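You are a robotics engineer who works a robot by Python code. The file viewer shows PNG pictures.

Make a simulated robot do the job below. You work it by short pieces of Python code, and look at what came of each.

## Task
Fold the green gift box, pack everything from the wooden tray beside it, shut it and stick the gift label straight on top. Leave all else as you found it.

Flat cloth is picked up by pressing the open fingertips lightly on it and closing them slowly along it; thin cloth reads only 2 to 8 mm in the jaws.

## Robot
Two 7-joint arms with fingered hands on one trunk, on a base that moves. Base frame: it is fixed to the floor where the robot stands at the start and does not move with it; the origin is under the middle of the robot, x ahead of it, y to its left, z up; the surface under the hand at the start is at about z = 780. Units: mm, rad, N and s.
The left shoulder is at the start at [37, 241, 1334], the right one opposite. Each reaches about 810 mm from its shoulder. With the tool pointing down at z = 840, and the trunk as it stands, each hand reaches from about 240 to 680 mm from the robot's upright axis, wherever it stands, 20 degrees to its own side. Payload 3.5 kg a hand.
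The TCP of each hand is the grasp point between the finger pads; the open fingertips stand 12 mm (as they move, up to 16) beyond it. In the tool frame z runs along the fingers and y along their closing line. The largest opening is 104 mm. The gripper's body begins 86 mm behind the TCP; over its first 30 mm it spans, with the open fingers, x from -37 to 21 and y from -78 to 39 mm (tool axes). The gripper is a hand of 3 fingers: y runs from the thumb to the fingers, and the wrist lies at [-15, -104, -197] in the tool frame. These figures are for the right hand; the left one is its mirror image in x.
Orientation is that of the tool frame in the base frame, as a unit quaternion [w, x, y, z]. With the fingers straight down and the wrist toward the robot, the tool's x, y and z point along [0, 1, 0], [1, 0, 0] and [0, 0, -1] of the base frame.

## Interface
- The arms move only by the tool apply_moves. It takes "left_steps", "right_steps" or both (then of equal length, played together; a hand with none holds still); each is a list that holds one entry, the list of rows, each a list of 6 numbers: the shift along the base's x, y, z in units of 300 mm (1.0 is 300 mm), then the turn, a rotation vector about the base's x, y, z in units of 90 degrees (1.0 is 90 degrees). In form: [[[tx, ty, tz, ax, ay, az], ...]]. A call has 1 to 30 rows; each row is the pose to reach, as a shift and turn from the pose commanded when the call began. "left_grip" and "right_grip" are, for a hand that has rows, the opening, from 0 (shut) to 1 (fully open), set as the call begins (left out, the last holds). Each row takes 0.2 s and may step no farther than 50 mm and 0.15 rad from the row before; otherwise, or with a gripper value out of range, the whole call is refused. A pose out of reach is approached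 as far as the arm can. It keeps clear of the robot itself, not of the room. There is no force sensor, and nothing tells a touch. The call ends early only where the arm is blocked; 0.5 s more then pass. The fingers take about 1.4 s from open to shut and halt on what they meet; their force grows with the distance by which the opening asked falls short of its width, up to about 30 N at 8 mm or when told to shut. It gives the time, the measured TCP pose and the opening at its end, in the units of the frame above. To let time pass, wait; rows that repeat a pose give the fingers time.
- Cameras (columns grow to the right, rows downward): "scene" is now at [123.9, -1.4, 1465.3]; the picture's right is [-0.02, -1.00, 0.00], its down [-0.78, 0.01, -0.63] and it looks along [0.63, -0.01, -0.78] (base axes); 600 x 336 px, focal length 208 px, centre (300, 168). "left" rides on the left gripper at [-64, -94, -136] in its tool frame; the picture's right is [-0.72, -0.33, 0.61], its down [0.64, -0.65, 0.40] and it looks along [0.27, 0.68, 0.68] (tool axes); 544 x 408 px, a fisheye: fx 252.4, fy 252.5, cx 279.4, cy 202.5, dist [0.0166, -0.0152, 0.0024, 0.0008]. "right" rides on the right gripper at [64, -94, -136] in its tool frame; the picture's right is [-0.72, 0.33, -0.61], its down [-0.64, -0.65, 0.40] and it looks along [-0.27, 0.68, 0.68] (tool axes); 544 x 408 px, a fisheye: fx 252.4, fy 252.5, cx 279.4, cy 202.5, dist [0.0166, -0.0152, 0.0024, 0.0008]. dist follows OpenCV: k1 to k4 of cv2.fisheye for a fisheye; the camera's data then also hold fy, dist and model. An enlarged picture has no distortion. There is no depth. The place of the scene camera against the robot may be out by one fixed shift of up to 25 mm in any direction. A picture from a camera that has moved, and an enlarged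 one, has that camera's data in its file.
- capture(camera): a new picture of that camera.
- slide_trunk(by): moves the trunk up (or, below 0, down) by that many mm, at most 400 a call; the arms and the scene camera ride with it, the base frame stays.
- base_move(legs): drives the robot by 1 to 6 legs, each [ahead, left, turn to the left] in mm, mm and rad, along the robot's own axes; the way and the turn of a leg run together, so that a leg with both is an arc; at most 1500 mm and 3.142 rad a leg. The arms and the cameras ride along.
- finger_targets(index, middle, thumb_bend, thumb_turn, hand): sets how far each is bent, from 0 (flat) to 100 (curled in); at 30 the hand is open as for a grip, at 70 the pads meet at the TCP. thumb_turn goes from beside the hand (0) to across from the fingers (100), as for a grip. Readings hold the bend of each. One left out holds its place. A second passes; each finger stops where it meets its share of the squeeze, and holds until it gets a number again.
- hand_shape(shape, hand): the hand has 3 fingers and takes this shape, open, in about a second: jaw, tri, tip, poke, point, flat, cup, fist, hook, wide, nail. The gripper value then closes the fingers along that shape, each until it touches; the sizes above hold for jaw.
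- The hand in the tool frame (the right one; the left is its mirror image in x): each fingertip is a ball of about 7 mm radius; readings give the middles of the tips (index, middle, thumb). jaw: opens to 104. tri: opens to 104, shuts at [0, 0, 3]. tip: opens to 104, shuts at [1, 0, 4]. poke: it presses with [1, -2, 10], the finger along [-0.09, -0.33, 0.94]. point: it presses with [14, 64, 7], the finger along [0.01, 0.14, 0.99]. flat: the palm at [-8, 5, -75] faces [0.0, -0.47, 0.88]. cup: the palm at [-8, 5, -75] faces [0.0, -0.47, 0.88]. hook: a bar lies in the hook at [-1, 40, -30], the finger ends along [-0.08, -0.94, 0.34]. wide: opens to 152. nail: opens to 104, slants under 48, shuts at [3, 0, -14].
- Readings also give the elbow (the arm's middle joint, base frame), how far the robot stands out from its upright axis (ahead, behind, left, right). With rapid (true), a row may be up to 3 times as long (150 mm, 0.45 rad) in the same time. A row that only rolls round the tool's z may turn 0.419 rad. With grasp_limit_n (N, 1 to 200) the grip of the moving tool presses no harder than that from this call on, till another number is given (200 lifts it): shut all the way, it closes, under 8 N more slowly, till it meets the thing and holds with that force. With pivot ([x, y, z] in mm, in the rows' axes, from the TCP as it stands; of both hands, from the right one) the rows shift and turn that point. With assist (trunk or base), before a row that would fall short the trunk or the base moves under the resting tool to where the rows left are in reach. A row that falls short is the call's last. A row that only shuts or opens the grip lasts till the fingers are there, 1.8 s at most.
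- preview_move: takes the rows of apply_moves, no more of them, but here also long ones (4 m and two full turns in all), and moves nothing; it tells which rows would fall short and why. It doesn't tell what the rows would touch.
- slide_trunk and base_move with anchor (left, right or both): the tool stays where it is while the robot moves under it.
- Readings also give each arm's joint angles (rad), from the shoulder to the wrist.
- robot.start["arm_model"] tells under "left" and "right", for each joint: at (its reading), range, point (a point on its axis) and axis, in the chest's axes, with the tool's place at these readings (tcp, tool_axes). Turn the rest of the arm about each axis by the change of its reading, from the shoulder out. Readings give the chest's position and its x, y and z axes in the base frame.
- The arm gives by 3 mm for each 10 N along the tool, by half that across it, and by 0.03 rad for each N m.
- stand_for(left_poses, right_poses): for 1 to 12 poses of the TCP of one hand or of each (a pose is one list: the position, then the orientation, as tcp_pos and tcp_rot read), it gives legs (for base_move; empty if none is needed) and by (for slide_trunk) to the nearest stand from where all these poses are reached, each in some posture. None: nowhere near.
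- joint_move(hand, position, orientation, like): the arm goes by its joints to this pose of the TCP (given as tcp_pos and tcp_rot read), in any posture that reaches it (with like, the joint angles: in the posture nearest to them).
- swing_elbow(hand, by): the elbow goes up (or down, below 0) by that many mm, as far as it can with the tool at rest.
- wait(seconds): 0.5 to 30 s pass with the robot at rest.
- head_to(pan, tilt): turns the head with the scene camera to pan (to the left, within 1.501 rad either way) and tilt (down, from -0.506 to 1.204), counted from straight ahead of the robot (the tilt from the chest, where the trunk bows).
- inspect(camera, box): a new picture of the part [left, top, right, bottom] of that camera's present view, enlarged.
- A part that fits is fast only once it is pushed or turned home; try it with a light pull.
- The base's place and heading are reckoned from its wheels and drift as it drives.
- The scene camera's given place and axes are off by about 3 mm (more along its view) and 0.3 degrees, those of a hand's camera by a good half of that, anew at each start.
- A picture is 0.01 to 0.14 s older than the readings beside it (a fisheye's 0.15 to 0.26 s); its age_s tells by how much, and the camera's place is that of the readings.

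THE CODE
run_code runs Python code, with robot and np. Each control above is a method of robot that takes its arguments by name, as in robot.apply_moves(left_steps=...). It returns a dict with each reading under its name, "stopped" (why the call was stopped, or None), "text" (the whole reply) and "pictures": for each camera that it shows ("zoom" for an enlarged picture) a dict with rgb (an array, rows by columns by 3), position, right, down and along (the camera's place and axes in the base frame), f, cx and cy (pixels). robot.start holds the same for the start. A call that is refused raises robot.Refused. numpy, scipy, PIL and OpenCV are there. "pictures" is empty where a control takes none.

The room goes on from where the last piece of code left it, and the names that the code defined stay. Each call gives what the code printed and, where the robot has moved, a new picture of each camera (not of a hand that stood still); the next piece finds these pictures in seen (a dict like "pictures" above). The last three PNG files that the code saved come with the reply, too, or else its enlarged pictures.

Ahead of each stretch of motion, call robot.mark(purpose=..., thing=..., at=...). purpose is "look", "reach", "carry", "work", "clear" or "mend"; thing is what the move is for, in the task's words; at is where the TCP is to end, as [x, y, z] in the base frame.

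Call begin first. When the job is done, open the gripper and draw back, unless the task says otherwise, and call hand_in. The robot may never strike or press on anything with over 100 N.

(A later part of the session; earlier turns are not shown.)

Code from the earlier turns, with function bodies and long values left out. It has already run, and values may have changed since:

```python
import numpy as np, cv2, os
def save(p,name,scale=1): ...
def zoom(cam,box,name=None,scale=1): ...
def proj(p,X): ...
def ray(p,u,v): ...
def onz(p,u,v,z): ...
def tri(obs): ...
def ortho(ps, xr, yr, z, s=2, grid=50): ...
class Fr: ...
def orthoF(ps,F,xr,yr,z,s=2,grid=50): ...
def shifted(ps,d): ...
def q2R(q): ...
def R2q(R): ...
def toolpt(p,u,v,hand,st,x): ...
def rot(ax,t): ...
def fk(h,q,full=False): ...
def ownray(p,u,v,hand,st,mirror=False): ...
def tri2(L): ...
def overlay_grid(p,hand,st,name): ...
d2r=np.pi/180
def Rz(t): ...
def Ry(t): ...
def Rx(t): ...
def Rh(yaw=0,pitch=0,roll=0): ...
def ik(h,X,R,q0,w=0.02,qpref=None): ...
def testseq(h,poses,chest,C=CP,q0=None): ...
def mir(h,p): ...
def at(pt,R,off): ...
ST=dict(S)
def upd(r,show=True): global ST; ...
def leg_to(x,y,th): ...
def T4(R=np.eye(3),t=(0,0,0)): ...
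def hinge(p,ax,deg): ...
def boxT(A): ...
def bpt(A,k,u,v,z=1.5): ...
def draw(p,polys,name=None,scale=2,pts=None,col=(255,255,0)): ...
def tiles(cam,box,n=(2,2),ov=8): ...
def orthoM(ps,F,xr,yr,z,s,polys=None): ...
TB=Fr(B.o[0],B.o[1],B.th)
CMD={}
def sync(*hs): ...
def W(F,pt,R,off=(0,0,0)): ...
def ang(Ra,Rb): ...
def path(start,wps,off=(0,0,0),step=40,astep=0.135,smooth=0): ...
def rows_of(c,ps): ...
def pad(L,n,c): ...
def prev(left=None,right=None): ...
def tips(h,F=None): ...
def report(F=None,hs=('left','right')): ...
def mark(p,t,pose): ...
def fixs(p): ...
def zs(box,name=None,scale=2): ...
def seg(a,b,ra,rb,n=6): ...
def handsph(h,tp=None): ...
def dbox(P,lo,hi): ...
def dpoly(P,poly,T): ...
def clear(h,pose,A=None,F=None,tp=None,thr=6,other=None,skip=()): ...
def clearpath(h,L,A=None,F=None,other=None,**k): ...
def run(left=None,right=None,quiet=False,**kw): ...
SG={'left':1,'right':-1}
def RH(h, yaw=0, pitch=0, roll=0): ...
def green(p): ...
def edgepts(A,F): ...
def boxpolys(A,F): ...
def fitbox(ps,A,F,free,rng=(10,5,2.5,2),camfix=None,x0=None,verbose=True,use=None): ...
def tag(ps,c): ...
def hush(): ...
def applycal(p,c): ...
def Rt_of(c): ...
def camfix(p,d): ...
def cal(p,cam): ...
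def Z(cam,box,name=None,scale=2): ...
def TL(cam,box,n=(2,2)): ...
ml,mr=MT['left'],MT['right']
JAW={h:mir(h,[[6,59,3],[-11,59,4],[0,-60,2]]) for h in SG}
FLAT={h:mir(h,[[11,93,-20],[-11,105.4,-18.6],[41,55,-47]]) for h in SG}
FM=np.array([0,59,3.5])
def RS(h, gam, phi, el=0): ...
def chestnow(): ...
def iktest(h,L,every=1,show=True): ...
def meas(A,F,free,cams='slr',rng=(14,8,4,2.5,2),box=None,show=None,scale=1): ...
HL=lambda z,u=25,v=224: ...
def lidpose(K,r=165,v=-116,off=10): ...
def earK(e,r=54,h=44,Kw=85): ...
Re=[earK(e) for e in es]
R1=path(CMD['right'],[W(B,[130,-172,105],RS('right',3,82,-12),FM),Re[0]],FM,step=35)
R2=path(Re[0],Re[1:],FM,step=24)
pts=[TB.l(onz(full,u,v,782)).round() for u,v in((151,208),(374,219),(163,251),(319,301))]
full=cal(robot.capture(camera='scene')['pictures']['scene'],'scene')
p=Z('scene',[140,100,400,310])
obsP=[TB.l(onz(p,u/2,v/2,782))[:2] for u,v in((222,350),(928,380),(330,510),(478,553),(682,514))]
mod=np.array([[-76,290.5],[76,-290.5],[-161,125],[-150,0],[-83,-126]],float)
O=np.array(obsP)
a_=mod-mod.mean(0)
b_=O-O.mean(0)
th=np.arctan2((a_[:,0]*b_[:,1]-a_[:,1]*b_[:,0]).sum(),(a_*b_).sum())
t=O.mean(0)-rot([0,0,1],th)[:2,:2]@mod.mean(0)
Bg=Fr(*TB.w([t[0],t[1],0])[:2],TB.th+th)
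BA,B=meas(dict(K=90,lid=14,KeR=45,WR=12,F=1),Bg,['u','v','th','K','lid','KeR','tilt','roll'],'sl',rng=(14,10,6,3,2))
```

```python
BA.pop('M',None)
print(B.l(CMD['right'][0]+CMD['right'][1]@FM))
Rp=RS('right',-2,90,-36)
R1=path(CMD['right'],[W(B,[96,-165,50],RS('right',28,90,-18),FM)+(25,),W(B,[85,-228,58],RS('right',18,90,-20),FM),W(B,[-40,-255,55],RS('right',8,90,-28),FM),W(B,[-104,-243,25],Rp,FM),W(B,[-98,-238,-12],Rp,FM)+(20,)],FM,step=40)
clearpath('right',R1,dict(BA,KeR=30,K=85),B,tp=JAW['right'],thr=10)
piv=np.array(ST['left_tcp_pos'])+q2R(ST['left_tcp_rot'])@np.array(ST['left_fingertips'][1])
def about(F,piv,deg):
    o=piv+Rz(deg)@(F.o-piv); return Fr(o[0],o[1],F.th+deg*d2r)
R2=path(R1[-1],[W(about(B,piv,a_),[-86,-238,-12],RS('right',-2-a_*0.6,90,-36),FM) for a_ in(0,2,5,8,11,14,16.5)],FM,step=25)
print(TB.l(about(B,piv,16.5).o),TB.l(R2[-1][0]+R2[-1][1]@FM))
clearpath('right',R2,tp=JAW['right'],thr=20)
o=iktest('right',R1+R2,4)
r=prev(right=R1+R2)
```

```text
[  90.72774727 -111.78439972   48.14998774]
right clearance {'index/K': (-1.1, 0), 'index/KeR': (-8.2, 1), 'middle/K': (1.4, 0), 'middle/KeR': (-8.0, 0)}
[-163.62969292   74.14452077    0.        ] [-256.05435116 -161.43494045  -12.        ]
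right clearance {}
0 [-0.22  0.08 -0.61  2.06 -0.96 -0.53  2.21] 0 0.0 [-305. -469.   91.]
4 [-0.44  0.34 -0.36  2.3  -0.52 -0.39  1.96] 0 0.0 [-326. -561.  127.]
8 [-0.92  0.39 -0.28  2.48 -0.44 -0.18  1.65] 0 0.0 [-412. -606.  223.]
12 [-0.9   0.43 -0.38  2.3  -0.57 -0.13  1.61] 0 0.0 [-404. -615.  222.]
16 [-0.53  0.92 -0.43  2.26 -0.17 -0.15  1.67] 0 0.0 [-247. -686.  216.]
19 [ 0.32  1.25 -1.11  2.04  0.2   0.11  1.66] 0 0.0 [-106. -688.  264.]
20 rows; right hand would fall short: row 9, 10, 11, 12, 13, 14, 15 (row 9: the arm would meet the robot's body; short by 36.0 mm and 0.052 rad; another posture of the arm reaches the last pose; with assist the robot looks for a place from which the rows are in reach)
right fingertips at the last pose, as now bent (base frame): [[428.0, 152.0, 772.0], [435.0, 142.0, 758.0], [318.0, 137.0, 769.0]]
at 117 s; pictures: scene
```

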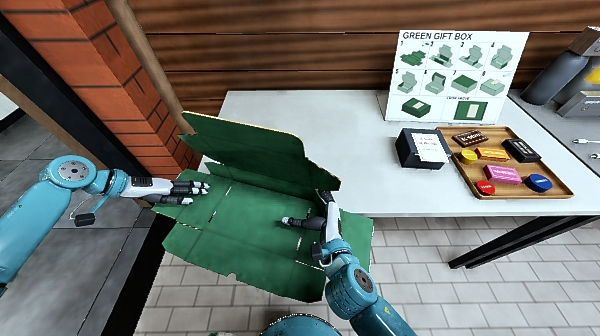

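```python
Rp=RS('right',-26,90,-36)
R1=path(CMD['right'],[W(B,[96,-165,50],RS('right',26,90,-18),FM)+(25,),W(B,[88,-228,58],RS('right',10,90,-20),FM),W(B,[-30,-255,55],RS('right',-14,90,-30),FM),W(B,[-100,-243,25],Rp,FM),W(B,[-98,-238,-12],Rp,FM)+(20,)],FM,step=40)
clearpath('right',R1,dict(BA,KeR=30,K=85),B,tp=JAW['right'],thr=10)
R2=path(R1[-1],[W(about(B,piv,a_),[-86,-238,-12],RS('right',-26+a_*0.6,90,-36),FM) for a_ in(0,2,5,8,11,14,16.5)],FM,step=25)
c=clearpath('right',R2,tp=JAW['right'],thr=20)
print(clear('right',R2[-1],dict(BA,KeR=30,K=85),about(B,piv,16.5),thr=10))
r=prev(right=R1+R2)
if 'every row is in reach' in r['text']:
    mark('mend','green gift box: off the ear, to the side panel edge',R1[-1]); r=run(right=R1)
    BA,B=meas(dict(BA,KeR=30,K=85),B,['u','v','th','K','lid','KeR','SR'],'sl',rng=(14,10,6,3,2),show='a.png'); report()
```

```text
right clearance {'index/K': (-1.1, 0), 'index/KeR': (-8.3, 0), 'middle/K': (1.4, 0), 'middle/KeR': (-8.8, 0), 'middle/IR': (-3.5, 13)}
right clearance {'middle/table': (19.4, 6)}
{'index/IR': -0.3, 'middle/IR': -8.8}
21 rows; every row is in reach
right fingertips at the last pose, as now bent (base frame): [[427.0, 151.0, 772.0], [436.0, 142.0, 758.0], [319.0, 128.0, 769.0]]
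right tcp [-149.2 -267.    -8.6] err [ 0.6 -0.6  1.3] 0.011 tips [[-100.1, -235.5, -5.1], [-98.2, -242.9, -17.3], [-202.2, -292.2, -8.5]] open 97.2 bend [30.0, 32.0, 35.0, 97.0] q [-0.51, 1.05, -0.62, 2.29, -0.8, -0.09, 2.19] elbow [-222. -698.  234.]
fit n 285 med 0.66 delta {'u': -3.46, 'v': 0.08, 'th': -0.71, 'K': -2.38, 'lid': -0.12, 'KeR': -5.06, 'SR': 2.14} | pose in TB [-221.2   95.8] -18.76 {'K': 82.6, 'lid': 13.4, 'KeR': 24.9, 'WR': 12.0, 'F': 1.0, 'SR': 2.1} {'tuck': 37, 'WL': 15, 'KeL': 29, 'SL': 8, 'IL': 40, 'F': 39, 'FeL': 31, 'KeR': 20, 'WR': 10, 'FeR': 31, 'SR': 21, 'IR': 1, 'lid': 3}
left tcp [-52.  246.1 -10.6] err [ 3.5 -1.2  7.8] 0.053 tips [[12.9, 174.1, 11.8], [35.5, 184.3, 6.7], [-35.9, 179.8, 37.9]] open 0.0 bend [0.0, 0.0, 70.0, 0.0] q [0.32, 0.85, -0.13, 1.6, 1.4, -1.32, -0.98] elbow [-377.  251.  184.]
right tcp [-142.4 -268.8   -8.6] err [ 0.6 -0.5  1.3] 0.011 tips [[-93.7, -236.7, -5.1], [-91.8, -244.1, -17.3], [-195.1, -294.7, -8.5]] open 97.2 bend [30.0, 32.0, 35.0, 97.0] q [-0.51, 1.05, -0.62, 2.29, -0.8, -0.09, 2.19] elbow [-210. -700.  234.]
at 125 s; pictures: scene, right, a.png
```

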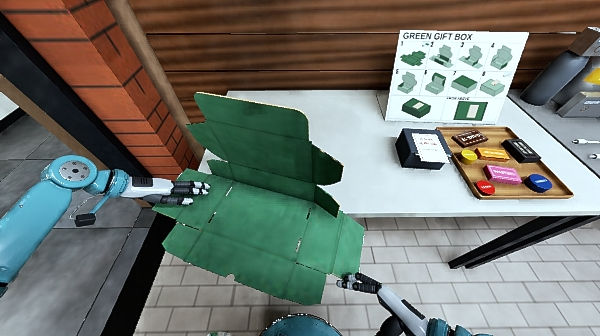

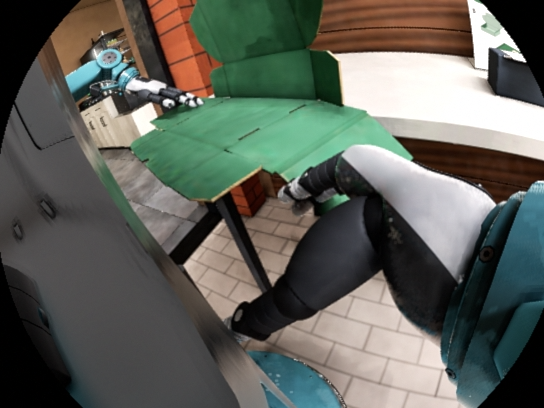

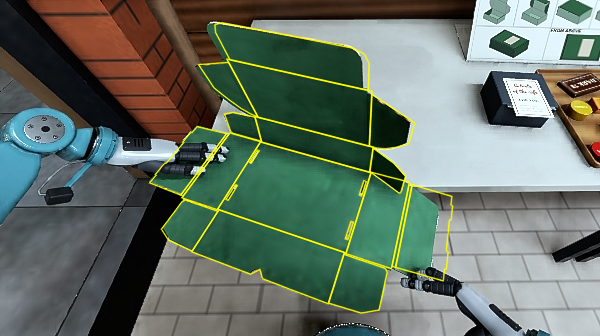

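```python
BA2,B_=meas(dict(BA,SR=0,BR=-12,IR=-15),B,['u','v','th','SR','BR','IR','roll'],'sr',rng=(20,14,10,6,3,2))
p=Z('scene',[300,190,400,310]); draw(p,boxpolys(BA2,B_),'a.png',2)
p=Z('right',[230,80,430,250]); draw(p,boxpolys(BA2,B_),'b.png',2)
```

```text
fit n 378 med 0.82 delta {'u': 0.39, 'v': 1.77, 'th': -0.42, 'SR': -1.33, 'BR': -12.32, 'IR': 5.36, 'roll': -1.32} | pose in TB [-220.2   97.4] -19.17 {'K': 82.6, 'lid': 13.4, 'KeR': 24.9, 'WR': 12.0, 'F': 1.0, 'SR': -1.3, 'BR': -24.3, 'IR': -9.6} {'tuck': 49, 'WL': 21, 'KeL': 40, 'SL': 13, 'IL': 26, 'F': 67, 'FeL': 33, 'lid': 8, 'KeR': 25, 'WR': 20, 'SR': 18, 'FeR': 20, 'IR': 38}
at 130 s; pictures: a.png, b.png
```

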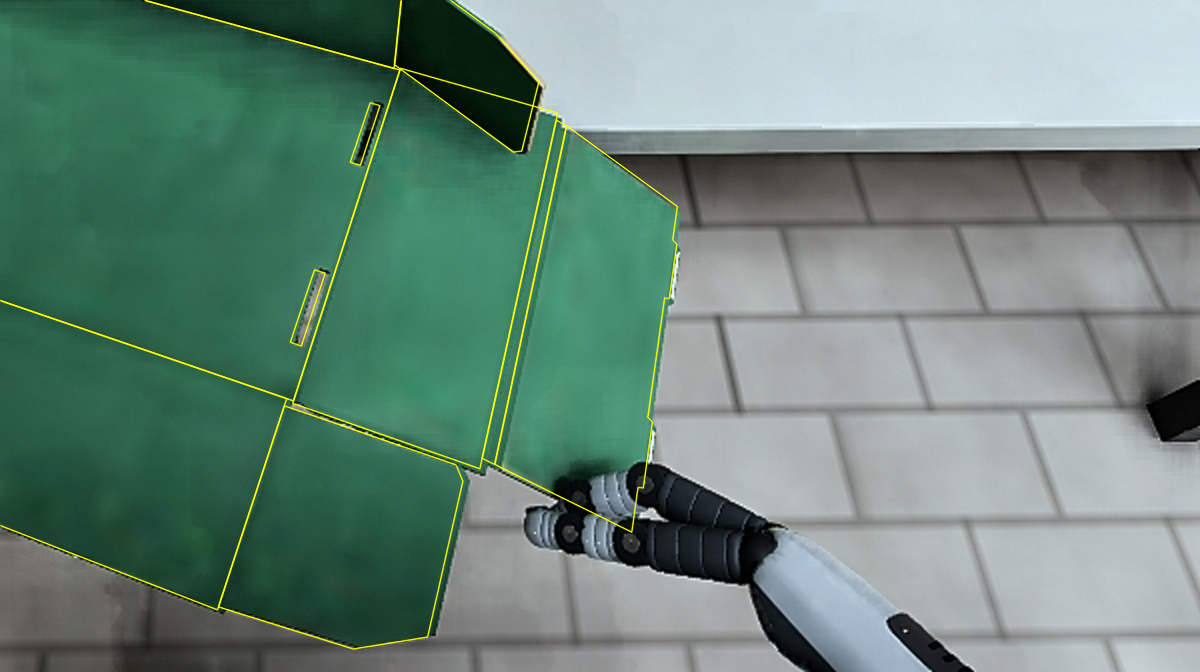

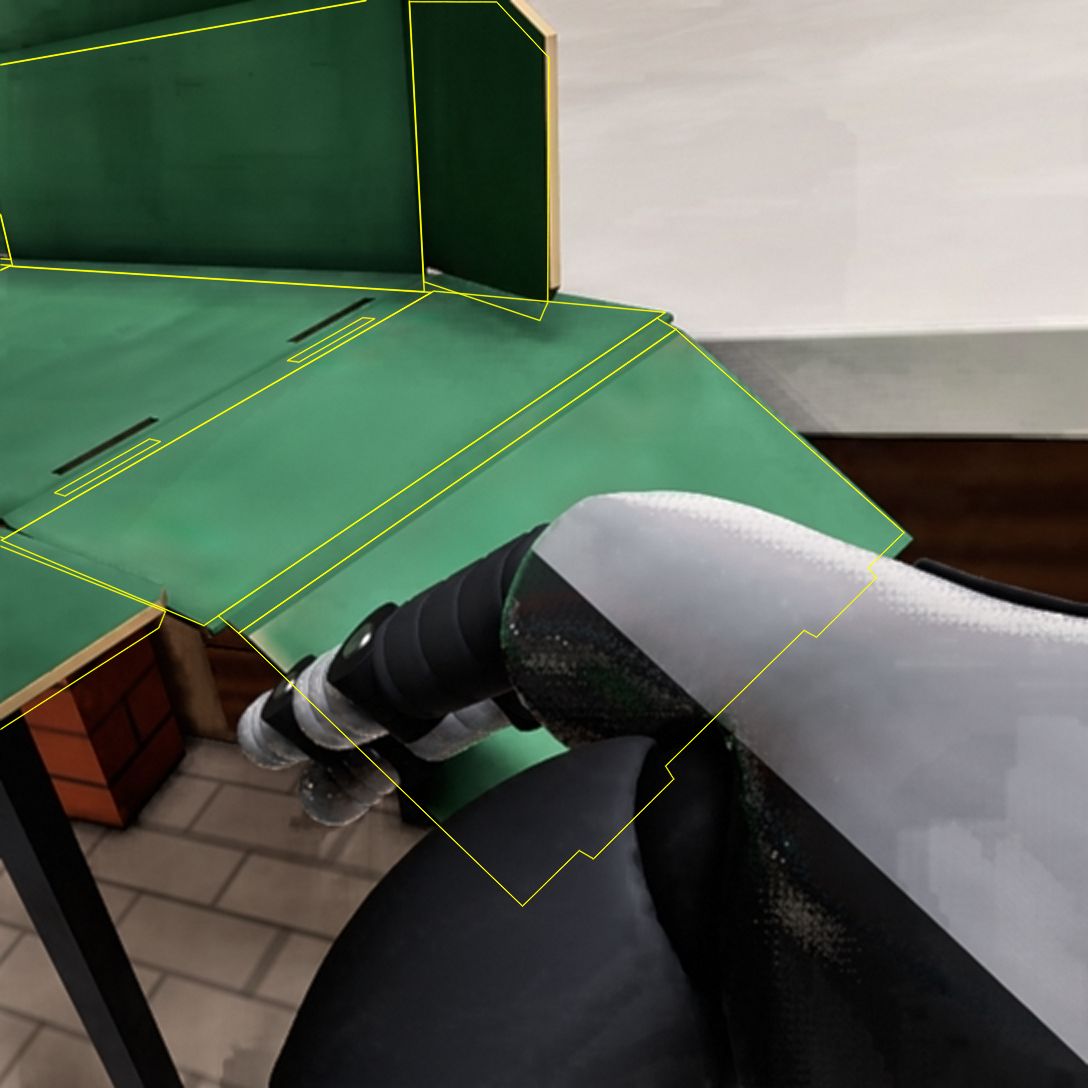

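```python
def handsph(h,tp=None):
    tp=mir(h,tp if tp is not None else ST[h+'_fingertips']); o={}
    for nm,mcp,tip,L in(('index',(11,30,-78),tp[0],86),('middle',(-11,32,-80),tp[1],97)):
        mcp=np.array(mcp,float); d=tip-mcp; l=np.linalg.norm(d); bul=0.95*np.sqrt(max(0,(L/2)**2-(l/2)**2)); nrm=np.array([0,d[2],-d[1]])/l
        pip=mcp+d*0.5+nrm*bul; dip=mcp+d*0.83+nrm*bul*0.55; o[nm]=seg(mcp,pip,10,9.5)+seg(pip,dip,9.5,8.5,4)[1:]+seg(dip,tip,8.5,7,3)[1:]
    c=np.array([8,-34,-104.]); o['thumb']=seg(c,c+(tp[2]-c)*0.5,18,14,4)+seg(c+(tp[2]-c)*0.5,tp[2],12,7.5,8)[1:]
    o['palm']=seg((-12,18,-84),(-12,-45,-122),17,27,5)+seg((8,18,-84),(2,-45,-122),17,27,5)
    o['wrist']=[(np.array([-15,-72,-154.]),47),(np.array([-15,-104,-197.]),64)]
    o['cam']=[(np.array([66,-100,-142.]),21),(np.array([42,-85,-145.]),12)]
    return {k:(mir(h,np.array([s[0] for s in v])),np.array([s[1] for s in v])) for k,v in o.items()}
B=Fr(*TB.w([-220.7,96.5,0])[:2],TB.th-18.9*d2r); BA=dict(K=82.6,lid=13.4,KeR=25,WR=12,F=1,BR=-11,IR=-11)
Ru=RS('right',-22,80,-10)
R1=path(CMD['right'],[W(B,[-118,-248,-10],Rp,FM)+(20,),W(B,[-112,-275,-55],Ru,FM),W(B,[-45,-268,-62],Ru,FM)],FM,step=30)
R2=path(R1[-1],[W(B,[-45,-268,-20],Ru,FM),W(B,[-45,-262,20],Ru,FM),W(B,[-45,-252,48],Ru,FM)],FM,step=18)
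c=clearpath('right',R1,BA,B,tp=JAW['right'],thr=12)
r=prev(right=R1+R2)
if 'every row is in reach' in r['text'] and min([v[0] for v in c.values()]+[9])>0:
    mark('mend','green gift box: lift the right inner wall back',R2[-1]); r=run(right=R1+R2)
    BA2,B_=meas(dict(BA,SR=12,BR=12,IR=12),B,['u','v','th','SR','BR','IR','roll','z'],'sl',rng=(20,14,10,6,3,2),show='a.png'); report()
```

```text
right clearance {'middle/IR': (6.7, 0), 'index/IR': (9.7, 8)}
17 rows; every row is in reach
right fingertips at the last pose, as now bent (base frame): [[350.0, 192.0, 834.0], [348.0, 190.0, 817.0], [234.0, 198.0, 848.0]]
right tcp [ -97.9 -274.7   56.9] err [ 0.3  0.6 -1.8] 0.005 tips [[-45.0, -250.5, 52.3], [-46.6, -253.0, 35.4], [-152.3, -294.0, 67.9]] open 97.2 bend [30.0, 30.0, 35.0, 97.0] q [-0.7, 0.89, -0.2, 2.25, -0.66, 0.31, 2.56] elbow [-259. -692.  235.]
fit n 259 med 0.74 delta {'u': -2.66, 'v': -1.49, 'th': -0.64, 'SR': -21.79, 'BR': 50.72, 'IR': -47.94, 'roll': -7.48, 'z': 25.98} | pose in TB [-223.7   96. ] -19.54 {'K': 82.6, 'lid': 13.4, 'KeR': 25.0, 'WR': 12.0, 'F': 1.0, 'BR': 62.7, 'IR': -35.9, 'SR': -9.8} {'lid': 14, 'KeL': 20, 'SL': 15, 'IL': 23, 'WL': 11, 'F': 43, 'FeL': 34, 'SR': 31, 'FeR': 28, 'KeR': 2, 'IR': 38}
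left tcp [-52.7 245.  -10.1] err [ 3.7 -1.3  8.3] 0.058 tips [[12.1, 173.1, 12.7], [34.8, 183.3, 7.5], [-36.8, 178.8, 38.6]] open 0.0 bend [0.0, 0.0, 70.0, 0.0] q [0.32, 0.85, -0.13, 1.6, 1.4, -1.32, -0.98] elbow [-378.  250.  184.]
right tcp [ -97.9 -274.7   56.9] err [ 0.3  0.6 -1.8] 0.005 tips [[-45.0, -250.5, 52.3], [-46.6, -253.0, 35.4], [-152.3, -294.0, 67.9]] open 97.2 bend [30.0, 30.0, 35.0, 97.0] q [-0.7, 0.89, -0.2, 2.25, -0.66, 0.31, 2.56] elbow [-259. -692.  235.]
at 139 s; pictures: scene, right, a.png
```

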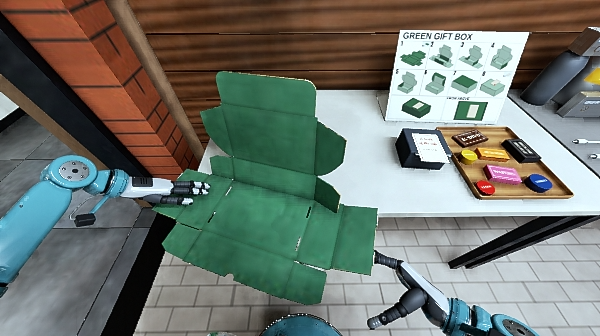

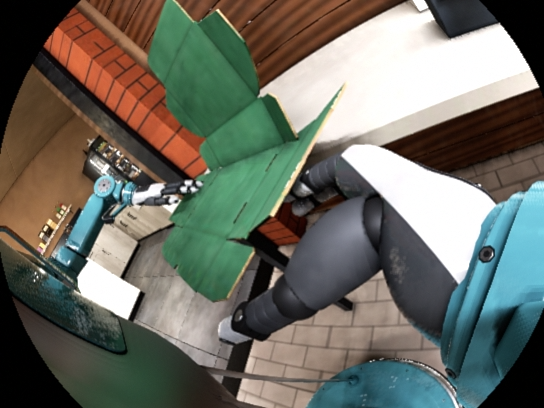

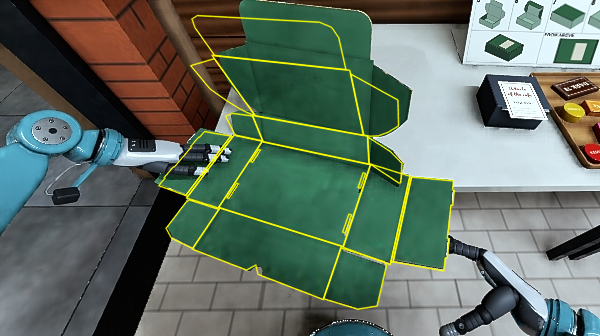

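```python
A0=dict(K=66,lid=12,KeR=25,WR=12,F=1,SR=10,BR=5,IR=5,SL=5,M=hinge([0,128,0],[1,0,0],-5))
BA2,B_=meas(A0,B,['u','v','th','SR','BR','SL','roll','z','K','lid','tilt'],'slr',rng=(25,18,12,8,5,3,2),show='a.png',scale=2)
T=boxT(BA2); print([bpt(BA2,k,0,v,0).round(1) for k,v in(('base',128),('base',-128),('SR',-207),('IR',-290))])
```

```text
fit n 723 med 0.6 delta {'u': -2.98, 'v': -2.23, 'th': -0.8, 'SR': -5.25, 'BR': 14.45, 'SL': -2.3, 'roll': 1.37, 'z': -0.65, 'K': 1.48, 'lid': -0.25, 'tilt': 0.55} | pose in TB [-224.2   95.4] -19.7 {'K': 67.5, 'lid': 11.7, 'KeR': 25.0, 'WR': 12.0, 'F': 1.0, 'SR': 4.7, 'BR': 19.4, 'IR': 5.0, 'SL': 2.7} {'lid': 18, 'tuck': 110, 'WL': 90, 'KeL': 76, 'SL': 8, 'IL': 85, 'F': 66, 'FeL': 30, 'WR': 47, 'KeR': 31, 'FeR': 71, 'SR': 46, 'IR': 45}
[array([ -0. , 128. ,   2.8]), array([  -0.2, -127.5,   19. ]), array([  -0.3, -205.8,   30.5]), array([  -0.7, -276.4,   75.1])]
at 144 s; pictures: a.png
```

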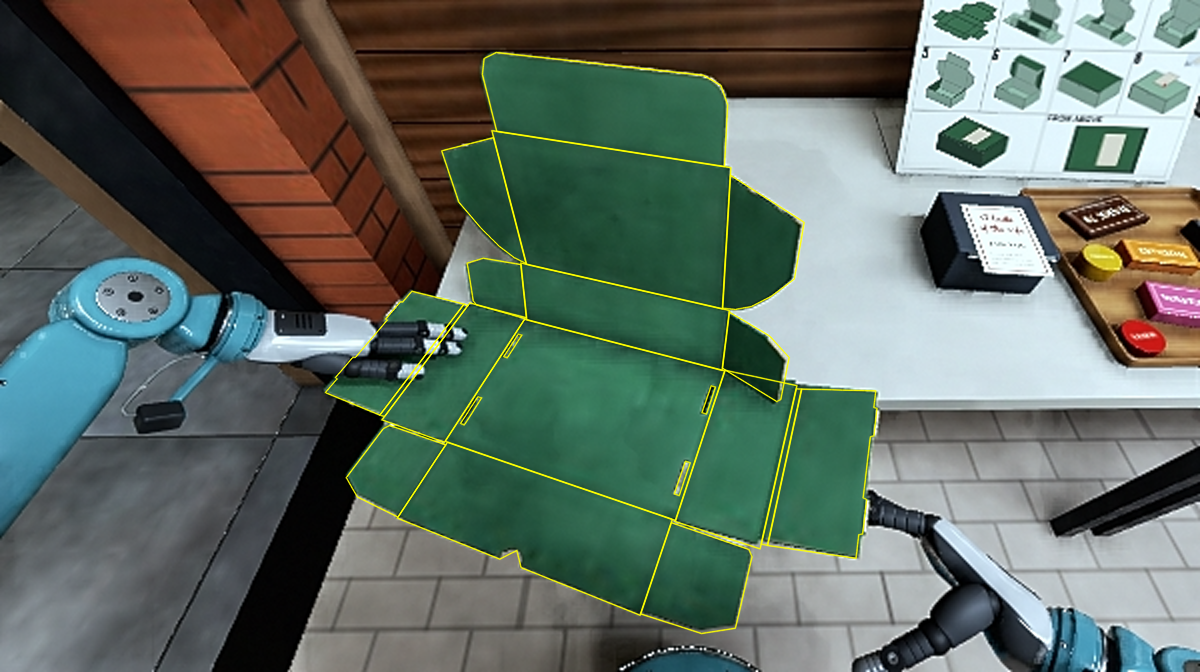

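```python
B=B_
R1=path(CMD['right'],[W(B,[-45,-268,5],Ru,FM),W(B,[-45,-285,-18],Ru,FM),W(B,[-45,-312,-14],Ru,FM)],FM,step=22)
mark('mend','green gift box: set the right side down',R1[-1]); r=run(right=R1)
A0=dict(K=80,lid=13,KeR=25,WR=12,F=1,SR=0,BR=3,IR=3)
BA,B=meas(A0,B,['u','v','th','SR','BR','K','lid','KeR'],'slr',rng=(25,18,12,8,5,3,2),show='a.png',scale=1); report()
```

```text
right tcp [ -97.9 -336.3   -3.3] err [ 0.4 -1.   0. ] 0.003 tips [[-44.9, -312.2, -7.9], [-46.5, -314.7, -24.8], [-152.3, -355.5, 7.7]] open 97.9 bend [30.0, 30.0, 35.0, 97.0] q [-0.76, 0.74, -0.07, 1.94, -0.61, 0.66, 2.4] elbow [-287. -678.  224.]
fit n 454 med 0.79 delta {'u': -0.24, 'v': 1.25, 'th': -0.12, 'SR': 1.01, 'BR': -6.97, 'K': -12.24, 'lid': 27.61, 'KeR': -0.94} | pose in TB [-224.    96.6] -19.82 {'K': 67.8, 'lid': 40.6, 'KeR': 24.1, 'WR': 12.0, 'F': 1.0, 'SR': 1.0, 'BR': -4.0, 'IR': 3.0} {'tuck': 5, 'lid': 20, 'KeL': 72, 'SL': 15, 'IL': 70, 'FeL': 31, 'F': 67, 'KeR': 27, 'FeR': 42, 'SR': 12, 'IR': 92, 'K': 1}
left tcp [-53.6 244.9 -10.7] err [ 3.6 -1.5  7.7] 0.054 tips [[12.3, 173.8, 11.7], [34.1, 183.9, 6.8], [-36.6, 178.8, 37.8]] open 0.0 bend [0.0, 0.0, 70.0, 0.0] q [0.32, 0.85, -0.13, 1.6, 1.4, -1.32, -0.98] elbow [-380.  247.  185.]
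right tcp [ -96.9 -337.8   -3.3] err [ 0.4 -1.   0. ] 0.003 tips [[-43.9, -313.6, -7.9], [-45.5, -316.1, -24.8], [-151.3, -357.0, 7.7]] open 97.9 bend [30.0, 30.0, 35.0, 97.0] q [-0.76, 0.74, -0.07, 1.94, -0.61, 0.66, 2.4] elbow [-286. -680.  224.]
at 150 s; pictures: scene, right, a.png
```

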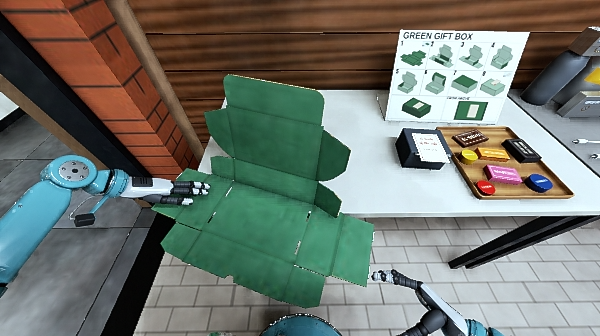

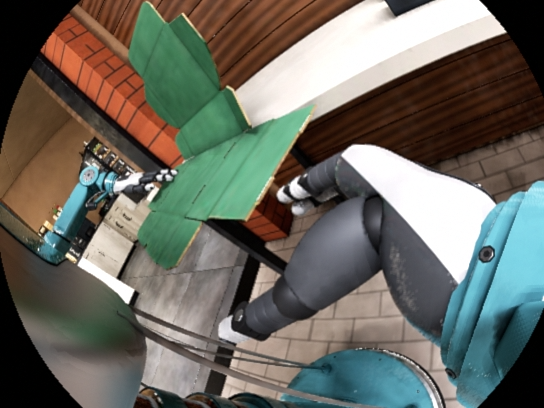

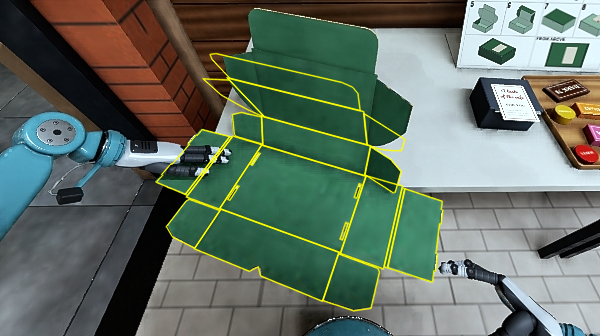

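```python
BA,B=meas(dict(K=68,lid=12,KeR=25,WR=12,F=1,SR=0.5,BR=-2,IR=2),B,['u','v','th','SR','BR','K','lid','KeR'],'slr',rng=(10,6,3,2))
Rq=RS('right',8,14,-8)
SHUT={h:mir(h,[[6,7,4],[-11,7,4],[0,-8,3]]) for h in SG}
HALF={h:mir(h,[[6,30,5],[-11,30,5],[0,-31,3]]) for h in SG}
R1=path(CMD['right'],[W(B,[-62,-312,8],RS('right',-6,40,-9)),W(B,[-62,-300,2],Rq),W(B,[-62,-270,1.5],Rq)+(16,)],step=35)
clearpath('right',R1,BA,B,tp=HALF['right'],thr=12)
piv=tips('left')[:2].mean(0); print(TB.l(piv))
for a_ in(15,18,20): 
    Bn=about(B,piv,a_); print(a_,TB.l(Bn.o).round(),(Bn.th-TB.th)/d2r,clear('right',W(Bn,[-62,-270,3],Rq),tp=SHUT['right'],thr=25))
R2=path(R1[-1],[W(about(B,piv,a_),[-62,-270,5],Rq) for a_ in(1,4,8,12,15,17)],step=25)
r=prev(right=R1+R2)
```

```text
fit n 651 med 0.75 delta {'u': 0.09, 'v': -0.22, 'th': -0.01, 'SR': 0.28, 'BR': -0.5, 'K': 0.86, 'lid': -1.44, 'KeR': -1.2} | pose in TB [-224.    96.4] -19.83 {'K': 68.9, 'lid': 10.6, 'KeR': 23.8, 'WR': 12.0, 'F': 1.0, 'SR': 0.8, 'BR': -2.5, 'IR': 2.0} {'lid': 15, 'tuck': 88, 'WL': 81, 'KeL': 70, 'IL': 66, 'SL': 10, 'F': 69, 'FeL': 37, 'KeR': 36, 'FeR': 39, 'WR': 33, 'SR': 15, 'IR': 87, 'base': 3, 'K': 2}
right clearance {'index/IR': (11.9, 5)}
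[-141.56969802  257.01476948    9.26629942]
15 [-180.   81.    0.] -4.827318927689572 {}
18 [-170.   79.    0.] -1.827318927689571 {'index/table': 5.2, 'middle/table': 20.4, 'thumb/table': 17.8, 'palm/table': 7.6}
20 [-164.   78.    0.] 0.17268107231042876 {'index/table': -11.8, 'middle/table': 4.2, 'thumb/table': 5.3, 'palm/table': -11.1}
21 rows; every row is in reach
right fingertips at the last pose, as now bent (base frame): [[458.0, 112.0, 730.0], [442.0, 117.0, 725.0], [429.0, 134.0, 841.0]]
at 155 s; pictures: scene
```

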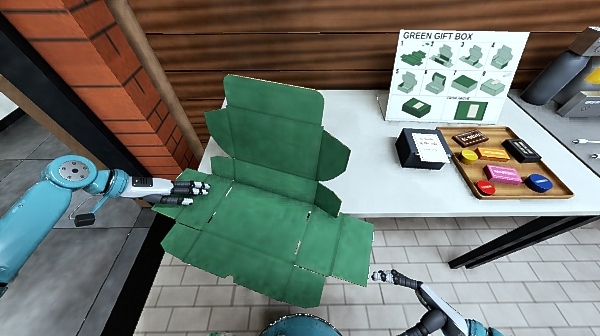

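```python
mark('mend','green gift box: pinch the right inner wall',R1[-1]); r=run(right=R1,right_grip=0.5)
r=run(right=[R1[-1]],right_grip=0.0,grasp_limit_n=25)
p=Z('scene',[320,200,420,300],'a.png',1)
```

```text
right tcp [ -63.  -269.9    1.7] err [-1.   0.1  0.2] 0.005 tips [[-49.1, -272.0, -29.4], [-65.2, -270.0, -33.3], [-70.1, -261.8, 33.5]] open 51.5 bend [50.0, 50.0, 50.0, 100.0] q [-0.61, 0.8, -0.33, 2.39, 0.45, -0.57, 2.57] elbow [-255. -681.  207.]
right tcp [ -62.9 -269.8    1.9] err [-0.9  0.2  0.4] 0.006 tips [[-55.8, -267.0, 0.2], [-72.5, -265.5, -2.3], [-64.0, -266.1, 11.9]] open 0.0 bend [70.0, 72.0, 67.0, 100.0] q [-0.61, 0.8, -0.33, 2.39, 0.45, -0.57, 2.57] elbow [-255. -681.  207.]
at 161 s; pictures: scene, right, a.png
```

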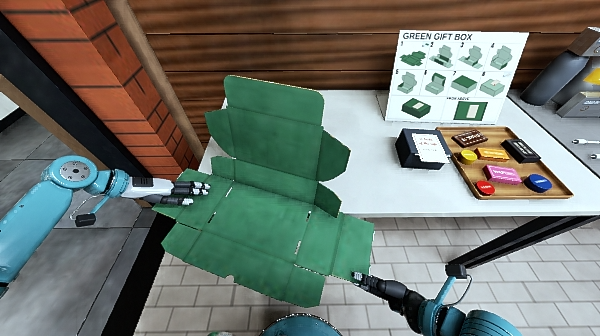

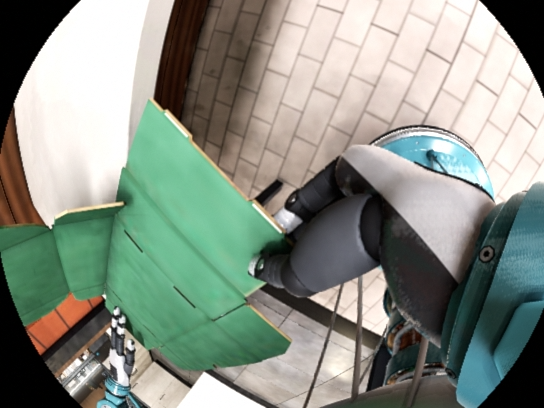

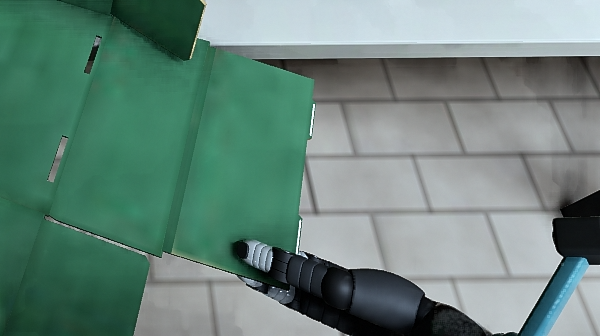

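```python
R2=path(CMD['right'],[W(about(B,piv,a_),[-62,-270,2],Rq) for a_ in(0.7,2.5,5,8,11,14,16,17)],step=25)
L2=[(CMD['left'][0]+[0,0,6],CMD['left'][1])]
mark('mend','green gift box: swing the blank square',R2[-1]); r=run(left=L2,right=R2)
BA,B=meas(BA,about(B,piv,17),['u','v','th','SR','BR','K','lid'],'sl',rng=(14,10,6,3,2),show='a.png'); report()
```

```text
left tcp [-54.2 246.6  -6.4] err [ 3. -0.  6.] 0.039 tips [[12.1, 175.5, 14.6], [33.1, 186.0, 7.2], [-36.5, 180.2, 41.3]] open 0.0 bend [0.0, 1.0, 70.0, 0.0] q [0.33, 0.85, -0.14, 1.61, 1.39, -1.33, -0.96] elbow [-377.  245.  188.]
right tcp [  73.  -275.7    0.7] err [-0.  -0.4 -1.3] 0.005 tips [[80.5, -272.0, -1.2], [64.4, -274.2, -1.9], [72.6, -271.7, 10.8]] open 0.0 bend [70.0, 72.0, 67.0, 100.0] q [0.16, 1.07, -0.63, 1.97, 1.48, -0.64, 1.9] elbow [ -92. -674.  222.]
fit n 523 med 0.68 delta {'u': 2.27, 'v': -0.8, 'th': 0.02, 'SR': -4.32, 'BR': 11.43, 'K': 2.46, 'lid': -3.01} | pose in TB [-171.2   78.4] -2.81 {'K': 71.3, 'lid': 7.5, 'KeR': 23.8, 'WR': 12.0, 'F': 1.0, 'SR': -3.5, 'BR': 8.9, 'IR': 2.0} {'lid': 20, 'tuck': 107, 'WL': 56, 'KeL': 43, 'SL': 4, 'IL': 50, 'F': 64, 'FeL': 16, 'WR': 57, 'KeR': 29, 'FeR': 28, 'IR': 40, 'SR': 1, 'base': 8}
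left tcp [-33.3 267.1  -6.4] err [ 2.9 -0.9  6. ] 0.039 tips [[9.3, 179.7, 14.6], [32.5, 183.5, 7.2], [-35.8, 198.4, 41.3]] open 0.0 bend [0.0, 1.0, 70.0, 0.0] q [0.33, 0.85, -0.14, 1.61, 1.39, -1.33, -0.96] elbow [-343.  360.  188.]
right tcp [ -64.5 -269.5    0.7] err [-0.1 -0.4 -1.3] 0.005 tips [[-56.3, -268.2, -1.2], [-72.4, -265.7, -1.9], [-63.8, -265.7, 10.8]] open 0.0 bend [70.0, 72.0, 67.0, 100.0] q [0.16, 1.07, -0.63, 1.97, 1.48, -0.64, 1.9] elbow [-338. -602.  222.]
at 163 s; pictures: scene, right, left, a.png
```

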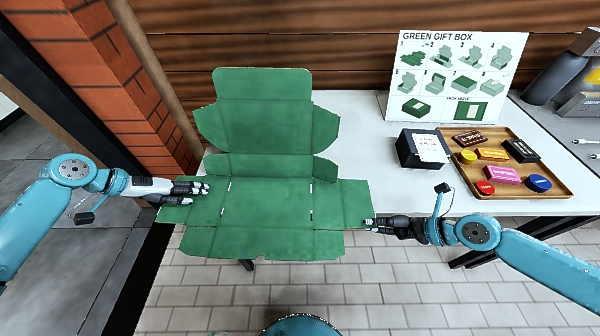

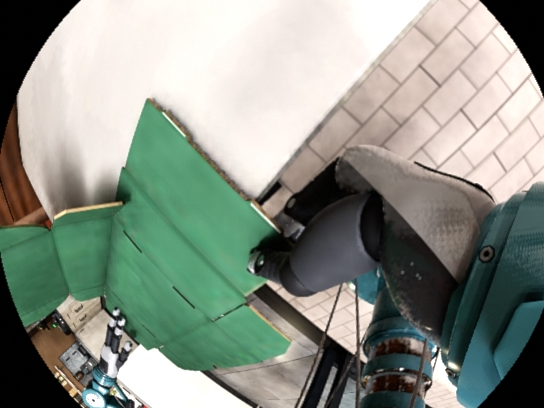

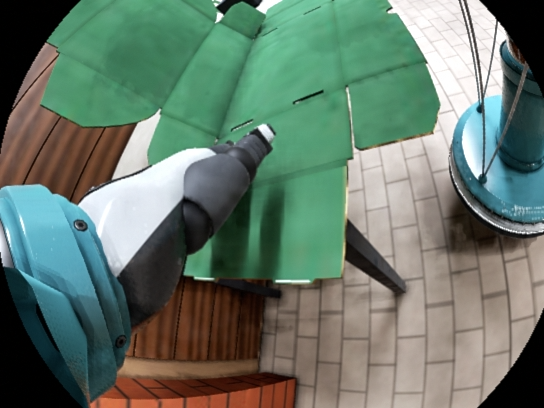

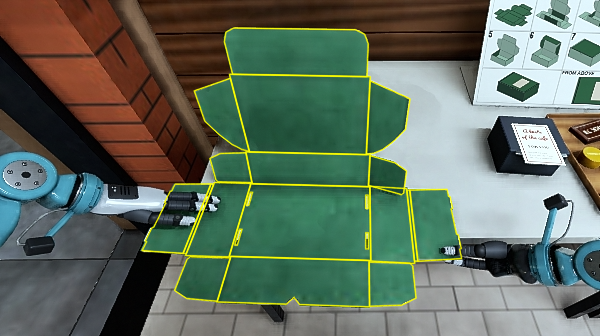

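```python
BA.update(SR=0,BR=0,IR=0,K=70,lid=10)
Bn=Fr(*TB.w([-179,5,0])[:2],TB.th-0.5*d2r)
L1=path(CMD['left'],[(CMD['left'][0]+[0,0,50],CMD['left'][1],18)],ml)
R1=[CMD['right']]*len(L1)+path(CMD['right'],[W(B,[-64,-275,2],Rq),W(Bn,[-64,-270,2],Rq)],step=16)
print(clear('right',R1[-1],tp=SHUT['right'],thr=25),clear('right',R1[-1],tp=HALF['right'],thr=25))
for yaw,pit,roll,u in((85,-3,30,32),(80,-3,30,36),(80,-8,25,36)):
    ps=W(Bn,[u,25,9.6],RH('left',yaw,pit,roll),ml); res={}
    for Fa in(90,110,125,140,152):
        for k,v in clear('left',ps,dict(BA,F=Fa,K=90),Bn,thr=22).items(): res[k]=min(res.get(k,99),v)
    print(yaw,pit,roll,res)
mark('mend','green gift box: draw the blank back to the middle',R1[-1]); r=run(left=L1,right=R1)
BA,B=meas(BA,Bn,['u','v','th','K','lid'],'s',rng=(20,14,10,6,3,2),show='a.png'); report()
```

```text
{'index/table': 8.7, 'middle/table': 24.4, 'thumb/table': 21.7, 'palm/table': 10.0} {'index/table': 5.8, 'middle/table': 23.3, 'palm/table': 10.0}
85 -3 30 {'index/table': 18.8, 'index/base': 17.2, 'middle/table': 2.2, 'middle/base': 0.6, 'middle/K': 15.3, 'middle/lid': 18.2, 'thumb/WL': 13.4, 'palm/K': 0.9, 'palm/lid': 2.7, 'palm/KeL': -1.5, 'palm/WL': -14.0, 'wrist/KeL': 17.0, 'wrist/WL': -21.9, 'thumb/F': 13.5, 'index/F': 21.7}
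80 -3 30 {'index/table': 18.8, 'index/base': 17.2, 'middle/table': 2.2, 'middle/base': 0.6, 'middle/K': 17.7, 'middle/lid': 20.5, 'thumb/WL': 21.1, 'palm/K': 6.2, 'palm/lid': 8.2, 'palm/KeL': 4.2, 'palm/WL': -7.5, 'wrist/KeL': 18.8, 'wrist/WL': -24.0, 'thumb/F': 13.7}
80 -8 25 {'index/table': 18.0, 'index/base': 16.4, 'middle/table': 2.2, 'middle/base': 0.6, 'middle/K': 21.4, 'middle/lid': 21.7, 'palm/K': 12.3, 'palm/lid': 8.2, 'palm/KeL': 13.2, 'palm/WL': -9.6, 'wrist/WL': -42.7, 'thumb/F': 11.3}
left tcp [-37.3 266.6  37.3] err [-1.1 -1.4 -0.3] 0.008 tips [[5.0, 178.1, 54.3], [28.1, 182.0, 48.0], [-39.0, 196.5, 83.0]] open 0.0 bend [0.0, 1.0, 70.0, 0.0] q [0.38, 0.92, -0.13, 1.7, 1.41, -1.43, -0.84] elbow [-337.  375.  206.]
right tcp [ -57.8 -346.6    1.5] err [-0.5 -0.6 -0.5] 0.008 tips [[-49.6, -344.9, -0.4], [-65.8, -343.1, -1.1], [-57.2, -342.8, 11.6]] open 0.0 bend [70.0, 72.0, 67.0, 100.0] q [0.09, 1.19, -0.5, 1.8, 1.91, -0.73, 1.45] elbow [-344. -618.  255.]
fit n 291 med 0.7 delta {'u': 0.08, 'v': -1.52, 'th': -0.18, 'K': -2.36, 'lid': 0.47} | pose in TB [-178.9    3.5] -0.68 {'K': 67.6, 'lid': 10.5, 'KeR': 23.8, 'WR': 12.0, 'F': 1.0, 'SR': 0.0, 'BR': 0.0, 'IR': 0.0} {'lid': 4, 'tuck': 49, 'WL': 31, 'KeL': 24, 'IL': 29, 'F': 39, 'FeL': 16, 'SL': 1, 'WR': 30, 'KeR': 22, 'FeR': 16, 'IR': 29, 'SR': 1}
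left tcp [-20.5 342.7  37.3] err [-1.1 -1.4 -0.3] 0.008 tips [[18.4, 252.8, 54.3], [41.7, 255.8, 48.0], [-24.8, 272.8, 83.0]] open 0.0 bend [0.0, 1.0, 70.0, 0.0] q [0.38, 0.92, -0.13, 1.7, 1.41, -1.43, -0.84] elbow [-316.  462.  206.]
right tcp [ -63.8 -269.3    1.5] err [-0.5 -0.6 -0.5] 0.008 tips [[-55.5, -267.9, -0.4], [-71.6, -265.4, -1.1], [-63.0, -265.4, 11.6]] open 0.0 bend [70.0, 72.0, 67.0, 100.0] q [0.09, 1.19, -0.5, 1.8, 1.91, -0.73, 1.45] elbow [-360. -530.  255.]
at 166 s; pictures: scene, right, left, a.png
```

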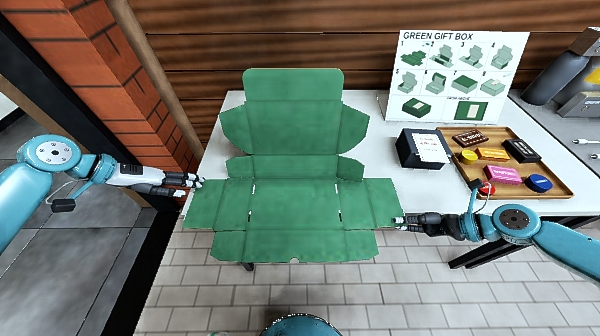

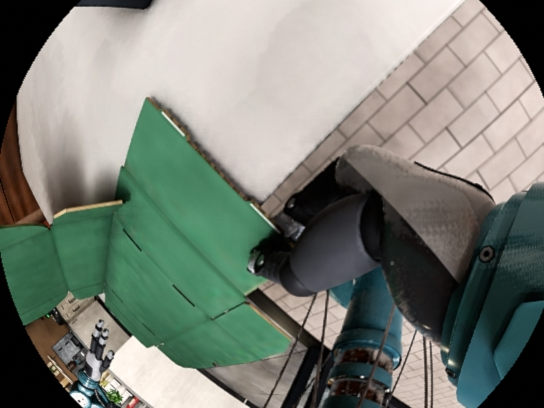

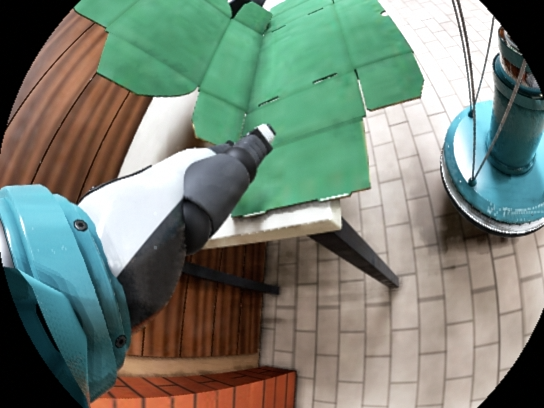

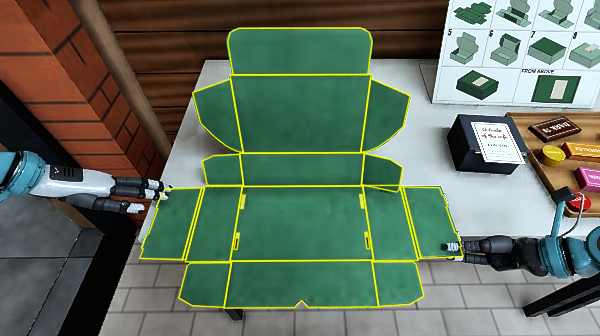

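```python
states=[dict(BA,F=f) for f in(100,120,138,152)]+[dict(BA,F=88,K=94,lid=13)]
best=[]
for yaw in(60,68,76,84):
  for pit in(-10,-3,4):
    for roll in(10,20,30):
      for u in(24,34,44):
        ps=W(B,[u,25,9.6],RH('left',yaw,pit+2,roll),ml); m=99;kk=None
        for A in states:
            for k,v in clear('left',ps,A,B,thr=30,skip=('base','SL','BL','IL','SR','BR','IR','FeR','KeR','WR','tuck')).items():
                if 'table' not in k and v<m: m=v;kk=k
        best.append((m,kk,yaw,pit,roll,u))
best.sort(reverse=True); print(best[:8]); hush()
```

```text
[(9.5, 'thumb/F', 68, 4, 30, 44), (5.7, 'wrist/KeL', 76, 4, 30, 34), (4.4, 'thumb/F', 60, 4, 30, 44), (1.9, 'thumb/F', 68, 4, 20, 44), (1.8, 'wrist/WL', 60, -3, 30, 44), (1.1, 'thumb/F', 60, -3, 30, 34), (0.6, 'thumb/F', 60, -3, 20, 44), (0.0, 'thumb/F', 68, 4, 30, 34)]
at 166 s; pictures: none, as the robot has not moved
```

```python
def mv(h,p): 
    p=np.array(p,float); p[1]*=-SG[h]; return p      # written for the right hand
def sd(h): return 'R' if h=='right' else 'L'
TM={h:mir(h,[-2,59,4]) for h in SG}
def frontpose(Fa,r=60,v=-70):
    pt=bpt({'F':Fa},'F',-82-r,v,-7.5)
    return W(B,pt,RH('right',52,np.interp(Fa,[0,60,150],[26,22,8]),0),TM['right'])
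def earF(h,e,r=57,hh=44,Fw=88):
    pt=bpt({'F':Fw,'Fe'+sd(h):e},'Fe'+sd(h),-82-hh,SG[h]*(125+r),-7.5-np.interp(e,[0,60,100,150],[2,0,3,8]))
    return W(B,pt,RH(h,np.interp(e,[0,90,150],[45,55,58]),np.interp(e,[0,150],[12,6]),0),TM[h])
def earK(h,e,r=58,hh=42,Kw=85):
    pt=bpt({'K':Kw,'Ke'+sd(h):e},'Ke'+sd(h),82+hh,SG[h]*(125+r),-7.5-np.interp(e,[0,40,90,150],[8,7,1,0]))
    return W(B,pt,RH(h,np.interp(e,[0,90,150],[75,65,50]),np.interp(e,[0,150],[12,10]),0),TM[h])
Fs=[-8,0,15,30,45,60,75,90,105,120,133,144,152]; PF=[frontpose(f) for f in Fs]
eF=[-12,0,20,40,60,80,100,118,134,146,152]; PE=[earF('right',e) for e in eF]
eK=[5,24,40,60,80,100,118,134,146,152]; PK=[earK('right',e) for e in eK]
HLa=W(B,[38,30,9.6],RH('left',80,-1,25),ml); HLb=W(B,[22,30,9.6],RH('left',58,-1,20),ml)
clearpath('right',PF,[dict(BA,F=max(f,0)) for f in Fs],B,tp=JAW['right'],other=HLa,thr=10)
clearpath('right',PE,[dict(BA,F=88,FeR=max(e,0)) for e in eF],B,tp=JAW['right'],other=HLb,thr=10)
clearpath('right',PK,[dict(BA,F=88,FeR=86,K=88,KeR=max(e,24)) for e in eK],B,tp=JAW['right'],other=HLb,thr=10)
for A in states[:4]: print(clear('left',HLa,A,B,thr=15,skip=('base',)))
print(clear('left',HLb,states[4],B,thr=15,skip=('base',)))
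ch0,C0=chestnow()
for dz,pitch,ah in((0,9.4,55),(90,5.8,36)):
    C=Rz(ST['robot x, y, heading'][2]/d2r)@Ry(pitch); ch=np.r_[ST['robot x, y, heading'][:2],0]+Rz(ST['robot x, y, heading'][2]/d2r)@[ah,0,1165+dz]
    for nm,P in(('F',PF),('E',PE),('K',PK)):
        o=testseq('right',P,ch,C,[0,0.7,-0.5,2.2,0.5,-1,0]); Q=np.array([x[0] for x in o]); print(dz,nm,'err',round(max(x[1] for x in o)),Q.min(0).round(1),Q.max(0).round(1))
    o=testseq('left',[HLa,HLb],ch,C); print([x[0].round(1) for x in o])
```

```text
right clearance {'index/F': (-8.5, 0), 'middle/F': (-8.1, 7)}
right clearance {'middle/FeR': (-7.2, 1), 'index/FeR': (-3.6, 10)}
right clearance {'index/KeR': (-1.3, 5), 'middle/KeR': (-7.9, 9)}
{'middle/table': 3.8, 'wrist/WL': 14.8}
{'middle/table': 3.8, 'wrist/WL': 14.8}
{'middle/table': 3.8, 'thumb/F': 10.5, 'wrist/WL': 14.8}
{'middle/table': 3.8, 'thumb/F': 12.8, 'wrist/WL': 14.8}
{'middle/table': 3.7}
0 F err 2 [-0.3  0.8 -0.8  2.2  0.4 -1.  -0.2] [ 0.4  0.9 -0.5  2.5  0.7 -0.3  0.2]
0 E err 4 [-0.4  0.9 -0.8  2.2  0.5 -1.  -0.1] [ 0.5  1.3 -0.1  2.5  1.  -0.5  0.3]
0 K err 0 [ 0.6  0.7 -0.7  1.4  0.8 -1.2 -1.1] [ 0.8  0.9 -0.6  2.   1.6 -0.9  0. ]
[array([ 0.9,  0.4, -0.7,  1.2,  1.5, -1.6, -0.8]), array([ 0.6,  0.7, -0.7,  1.8,  1.3, -1.2, -0.3])]
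90 F err 0 [-0.2  0.7 -0.8  1.8  0.5 -0.8 -0.3] [ 0.3  0.8 -0.6  2.2  0.6 -0.  -0.1]
90 E err 0 [-0.3  0.8 -0.8  2.   0.7 -0.8 -0.3] [ 0.4  1.  -0.4  2.2  1.  -0.5 -0.1]
90 K err 0 [ 0.4  0.6 -0.7  1.   0.8 -1.1 -1.5] [ 0.8  0.7 -0.6  1.7  1.7 -0.8 -0.3]
[array([ 0.9,  0.2, -0.6,  0.7,  1.3, -1.5, -1.2]), array([ 0.4,  0.4, -0.5,  1.5,  1.2, -1.2, -0.6])]
at 166 s; pictures: none, as the robot has not moved
```

```python
R1=path(CMD['right'],[W(B,[-66,-272,2],Rq),W(B,[-72,-290,3],Rq),W(B,[-82,-322,6],Rq)],step=20)
mark('clear','green gift box: let go of the corner',R1[-1]); r=run(right=[CMD['right']],right_grip=0.3,grasp_limit_n=200,quiet=True); r=run(right=R1)
mark('reach','green gift box: front wall',B.w([-190,-110,0]))
r=upd(robot.slide_trunk(by=70),False); sync(); print(r['stopped'],ST['chest position'],ST['chest axes']); report()
def frontpose(Fa,r=None,v=-65):
    r=np.interp(Fa,[-30,20,60],[64,60,58]) if r is None else r
    pt=bpt({'F':Fa},'F',-82-r,v,-7.5)
    return W(B,pt,RH('right',55,np.interp(Fa,[0,60,150],[20,15,0]),np.interp(Fa,[0,150],[5,12])),mr)
Fs=[-25,-12,0,15,30,45,60,75,90,105,120,133,144,152]; PF=[frontpose(f) for f in Fs]
clearpath('right',PF,[dict(BA,F=max(f+8,0)) for f in Fs],B,tp=FLAT['right'],other=HLa,thr=10)
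```

```text
right tcp [ -81.1 -324.8    5. ] err [ 0.9 -2.8 -1. ] 0.009 tips [[-69.5, -325.4, -16.2], [-85.9, -323.5, -19.7], [-85.4, -318.1, 27.5]] open 32.1 bend [58.0, 58.0, 57.0, 100.0] q [-0.11, 1.29, -0.35, 1.73, 2.15, -0.77, 1.2] elbow [-373. -543.  282.]
None [110.8, 337.8, 1234.7] [[0.9886, -0.1068, -0.1057], [0.1074, 0.9942, 0.0], [0.1051, -0.0114, 0.9944]]
left tcp [-17.5 343.5 107.5] err [0. 0. 0.] 0.0 tips [[21.5, 253.6, 124.5], [44.8, 256.6, 118.1], [-21.6, 273.6, 153.3]] open 0.0 bend [0.0, 1.0, 70.0, 0.0] q [0.44, 0.91, -0.24, 1.61, 1.43, -1.41, -0.86] elbow [-316.  461.  282.]
right tcp [ -81.3 -322.4   74.4] err [0. 0. 0.] 0.0 tips [[-69.7, -323.0, 53.1], [-86.1, -321.1, 49.7], [-85.5, -315.7, 96.9]] open 32.1 bend [58.0, 58.0, 57.0, 100.0] q [-0.12, 1.13, -0.23, 1.67, 1.96, -0.92, 1.31] elbow [-397. -527.  314.]
right clearance {'middle/F': (-9.3, 2), 'middle/FeR': (2.6, 0), 'index/F': (9.7, 1)}
at 171 s; pictures: scene, right, left
```

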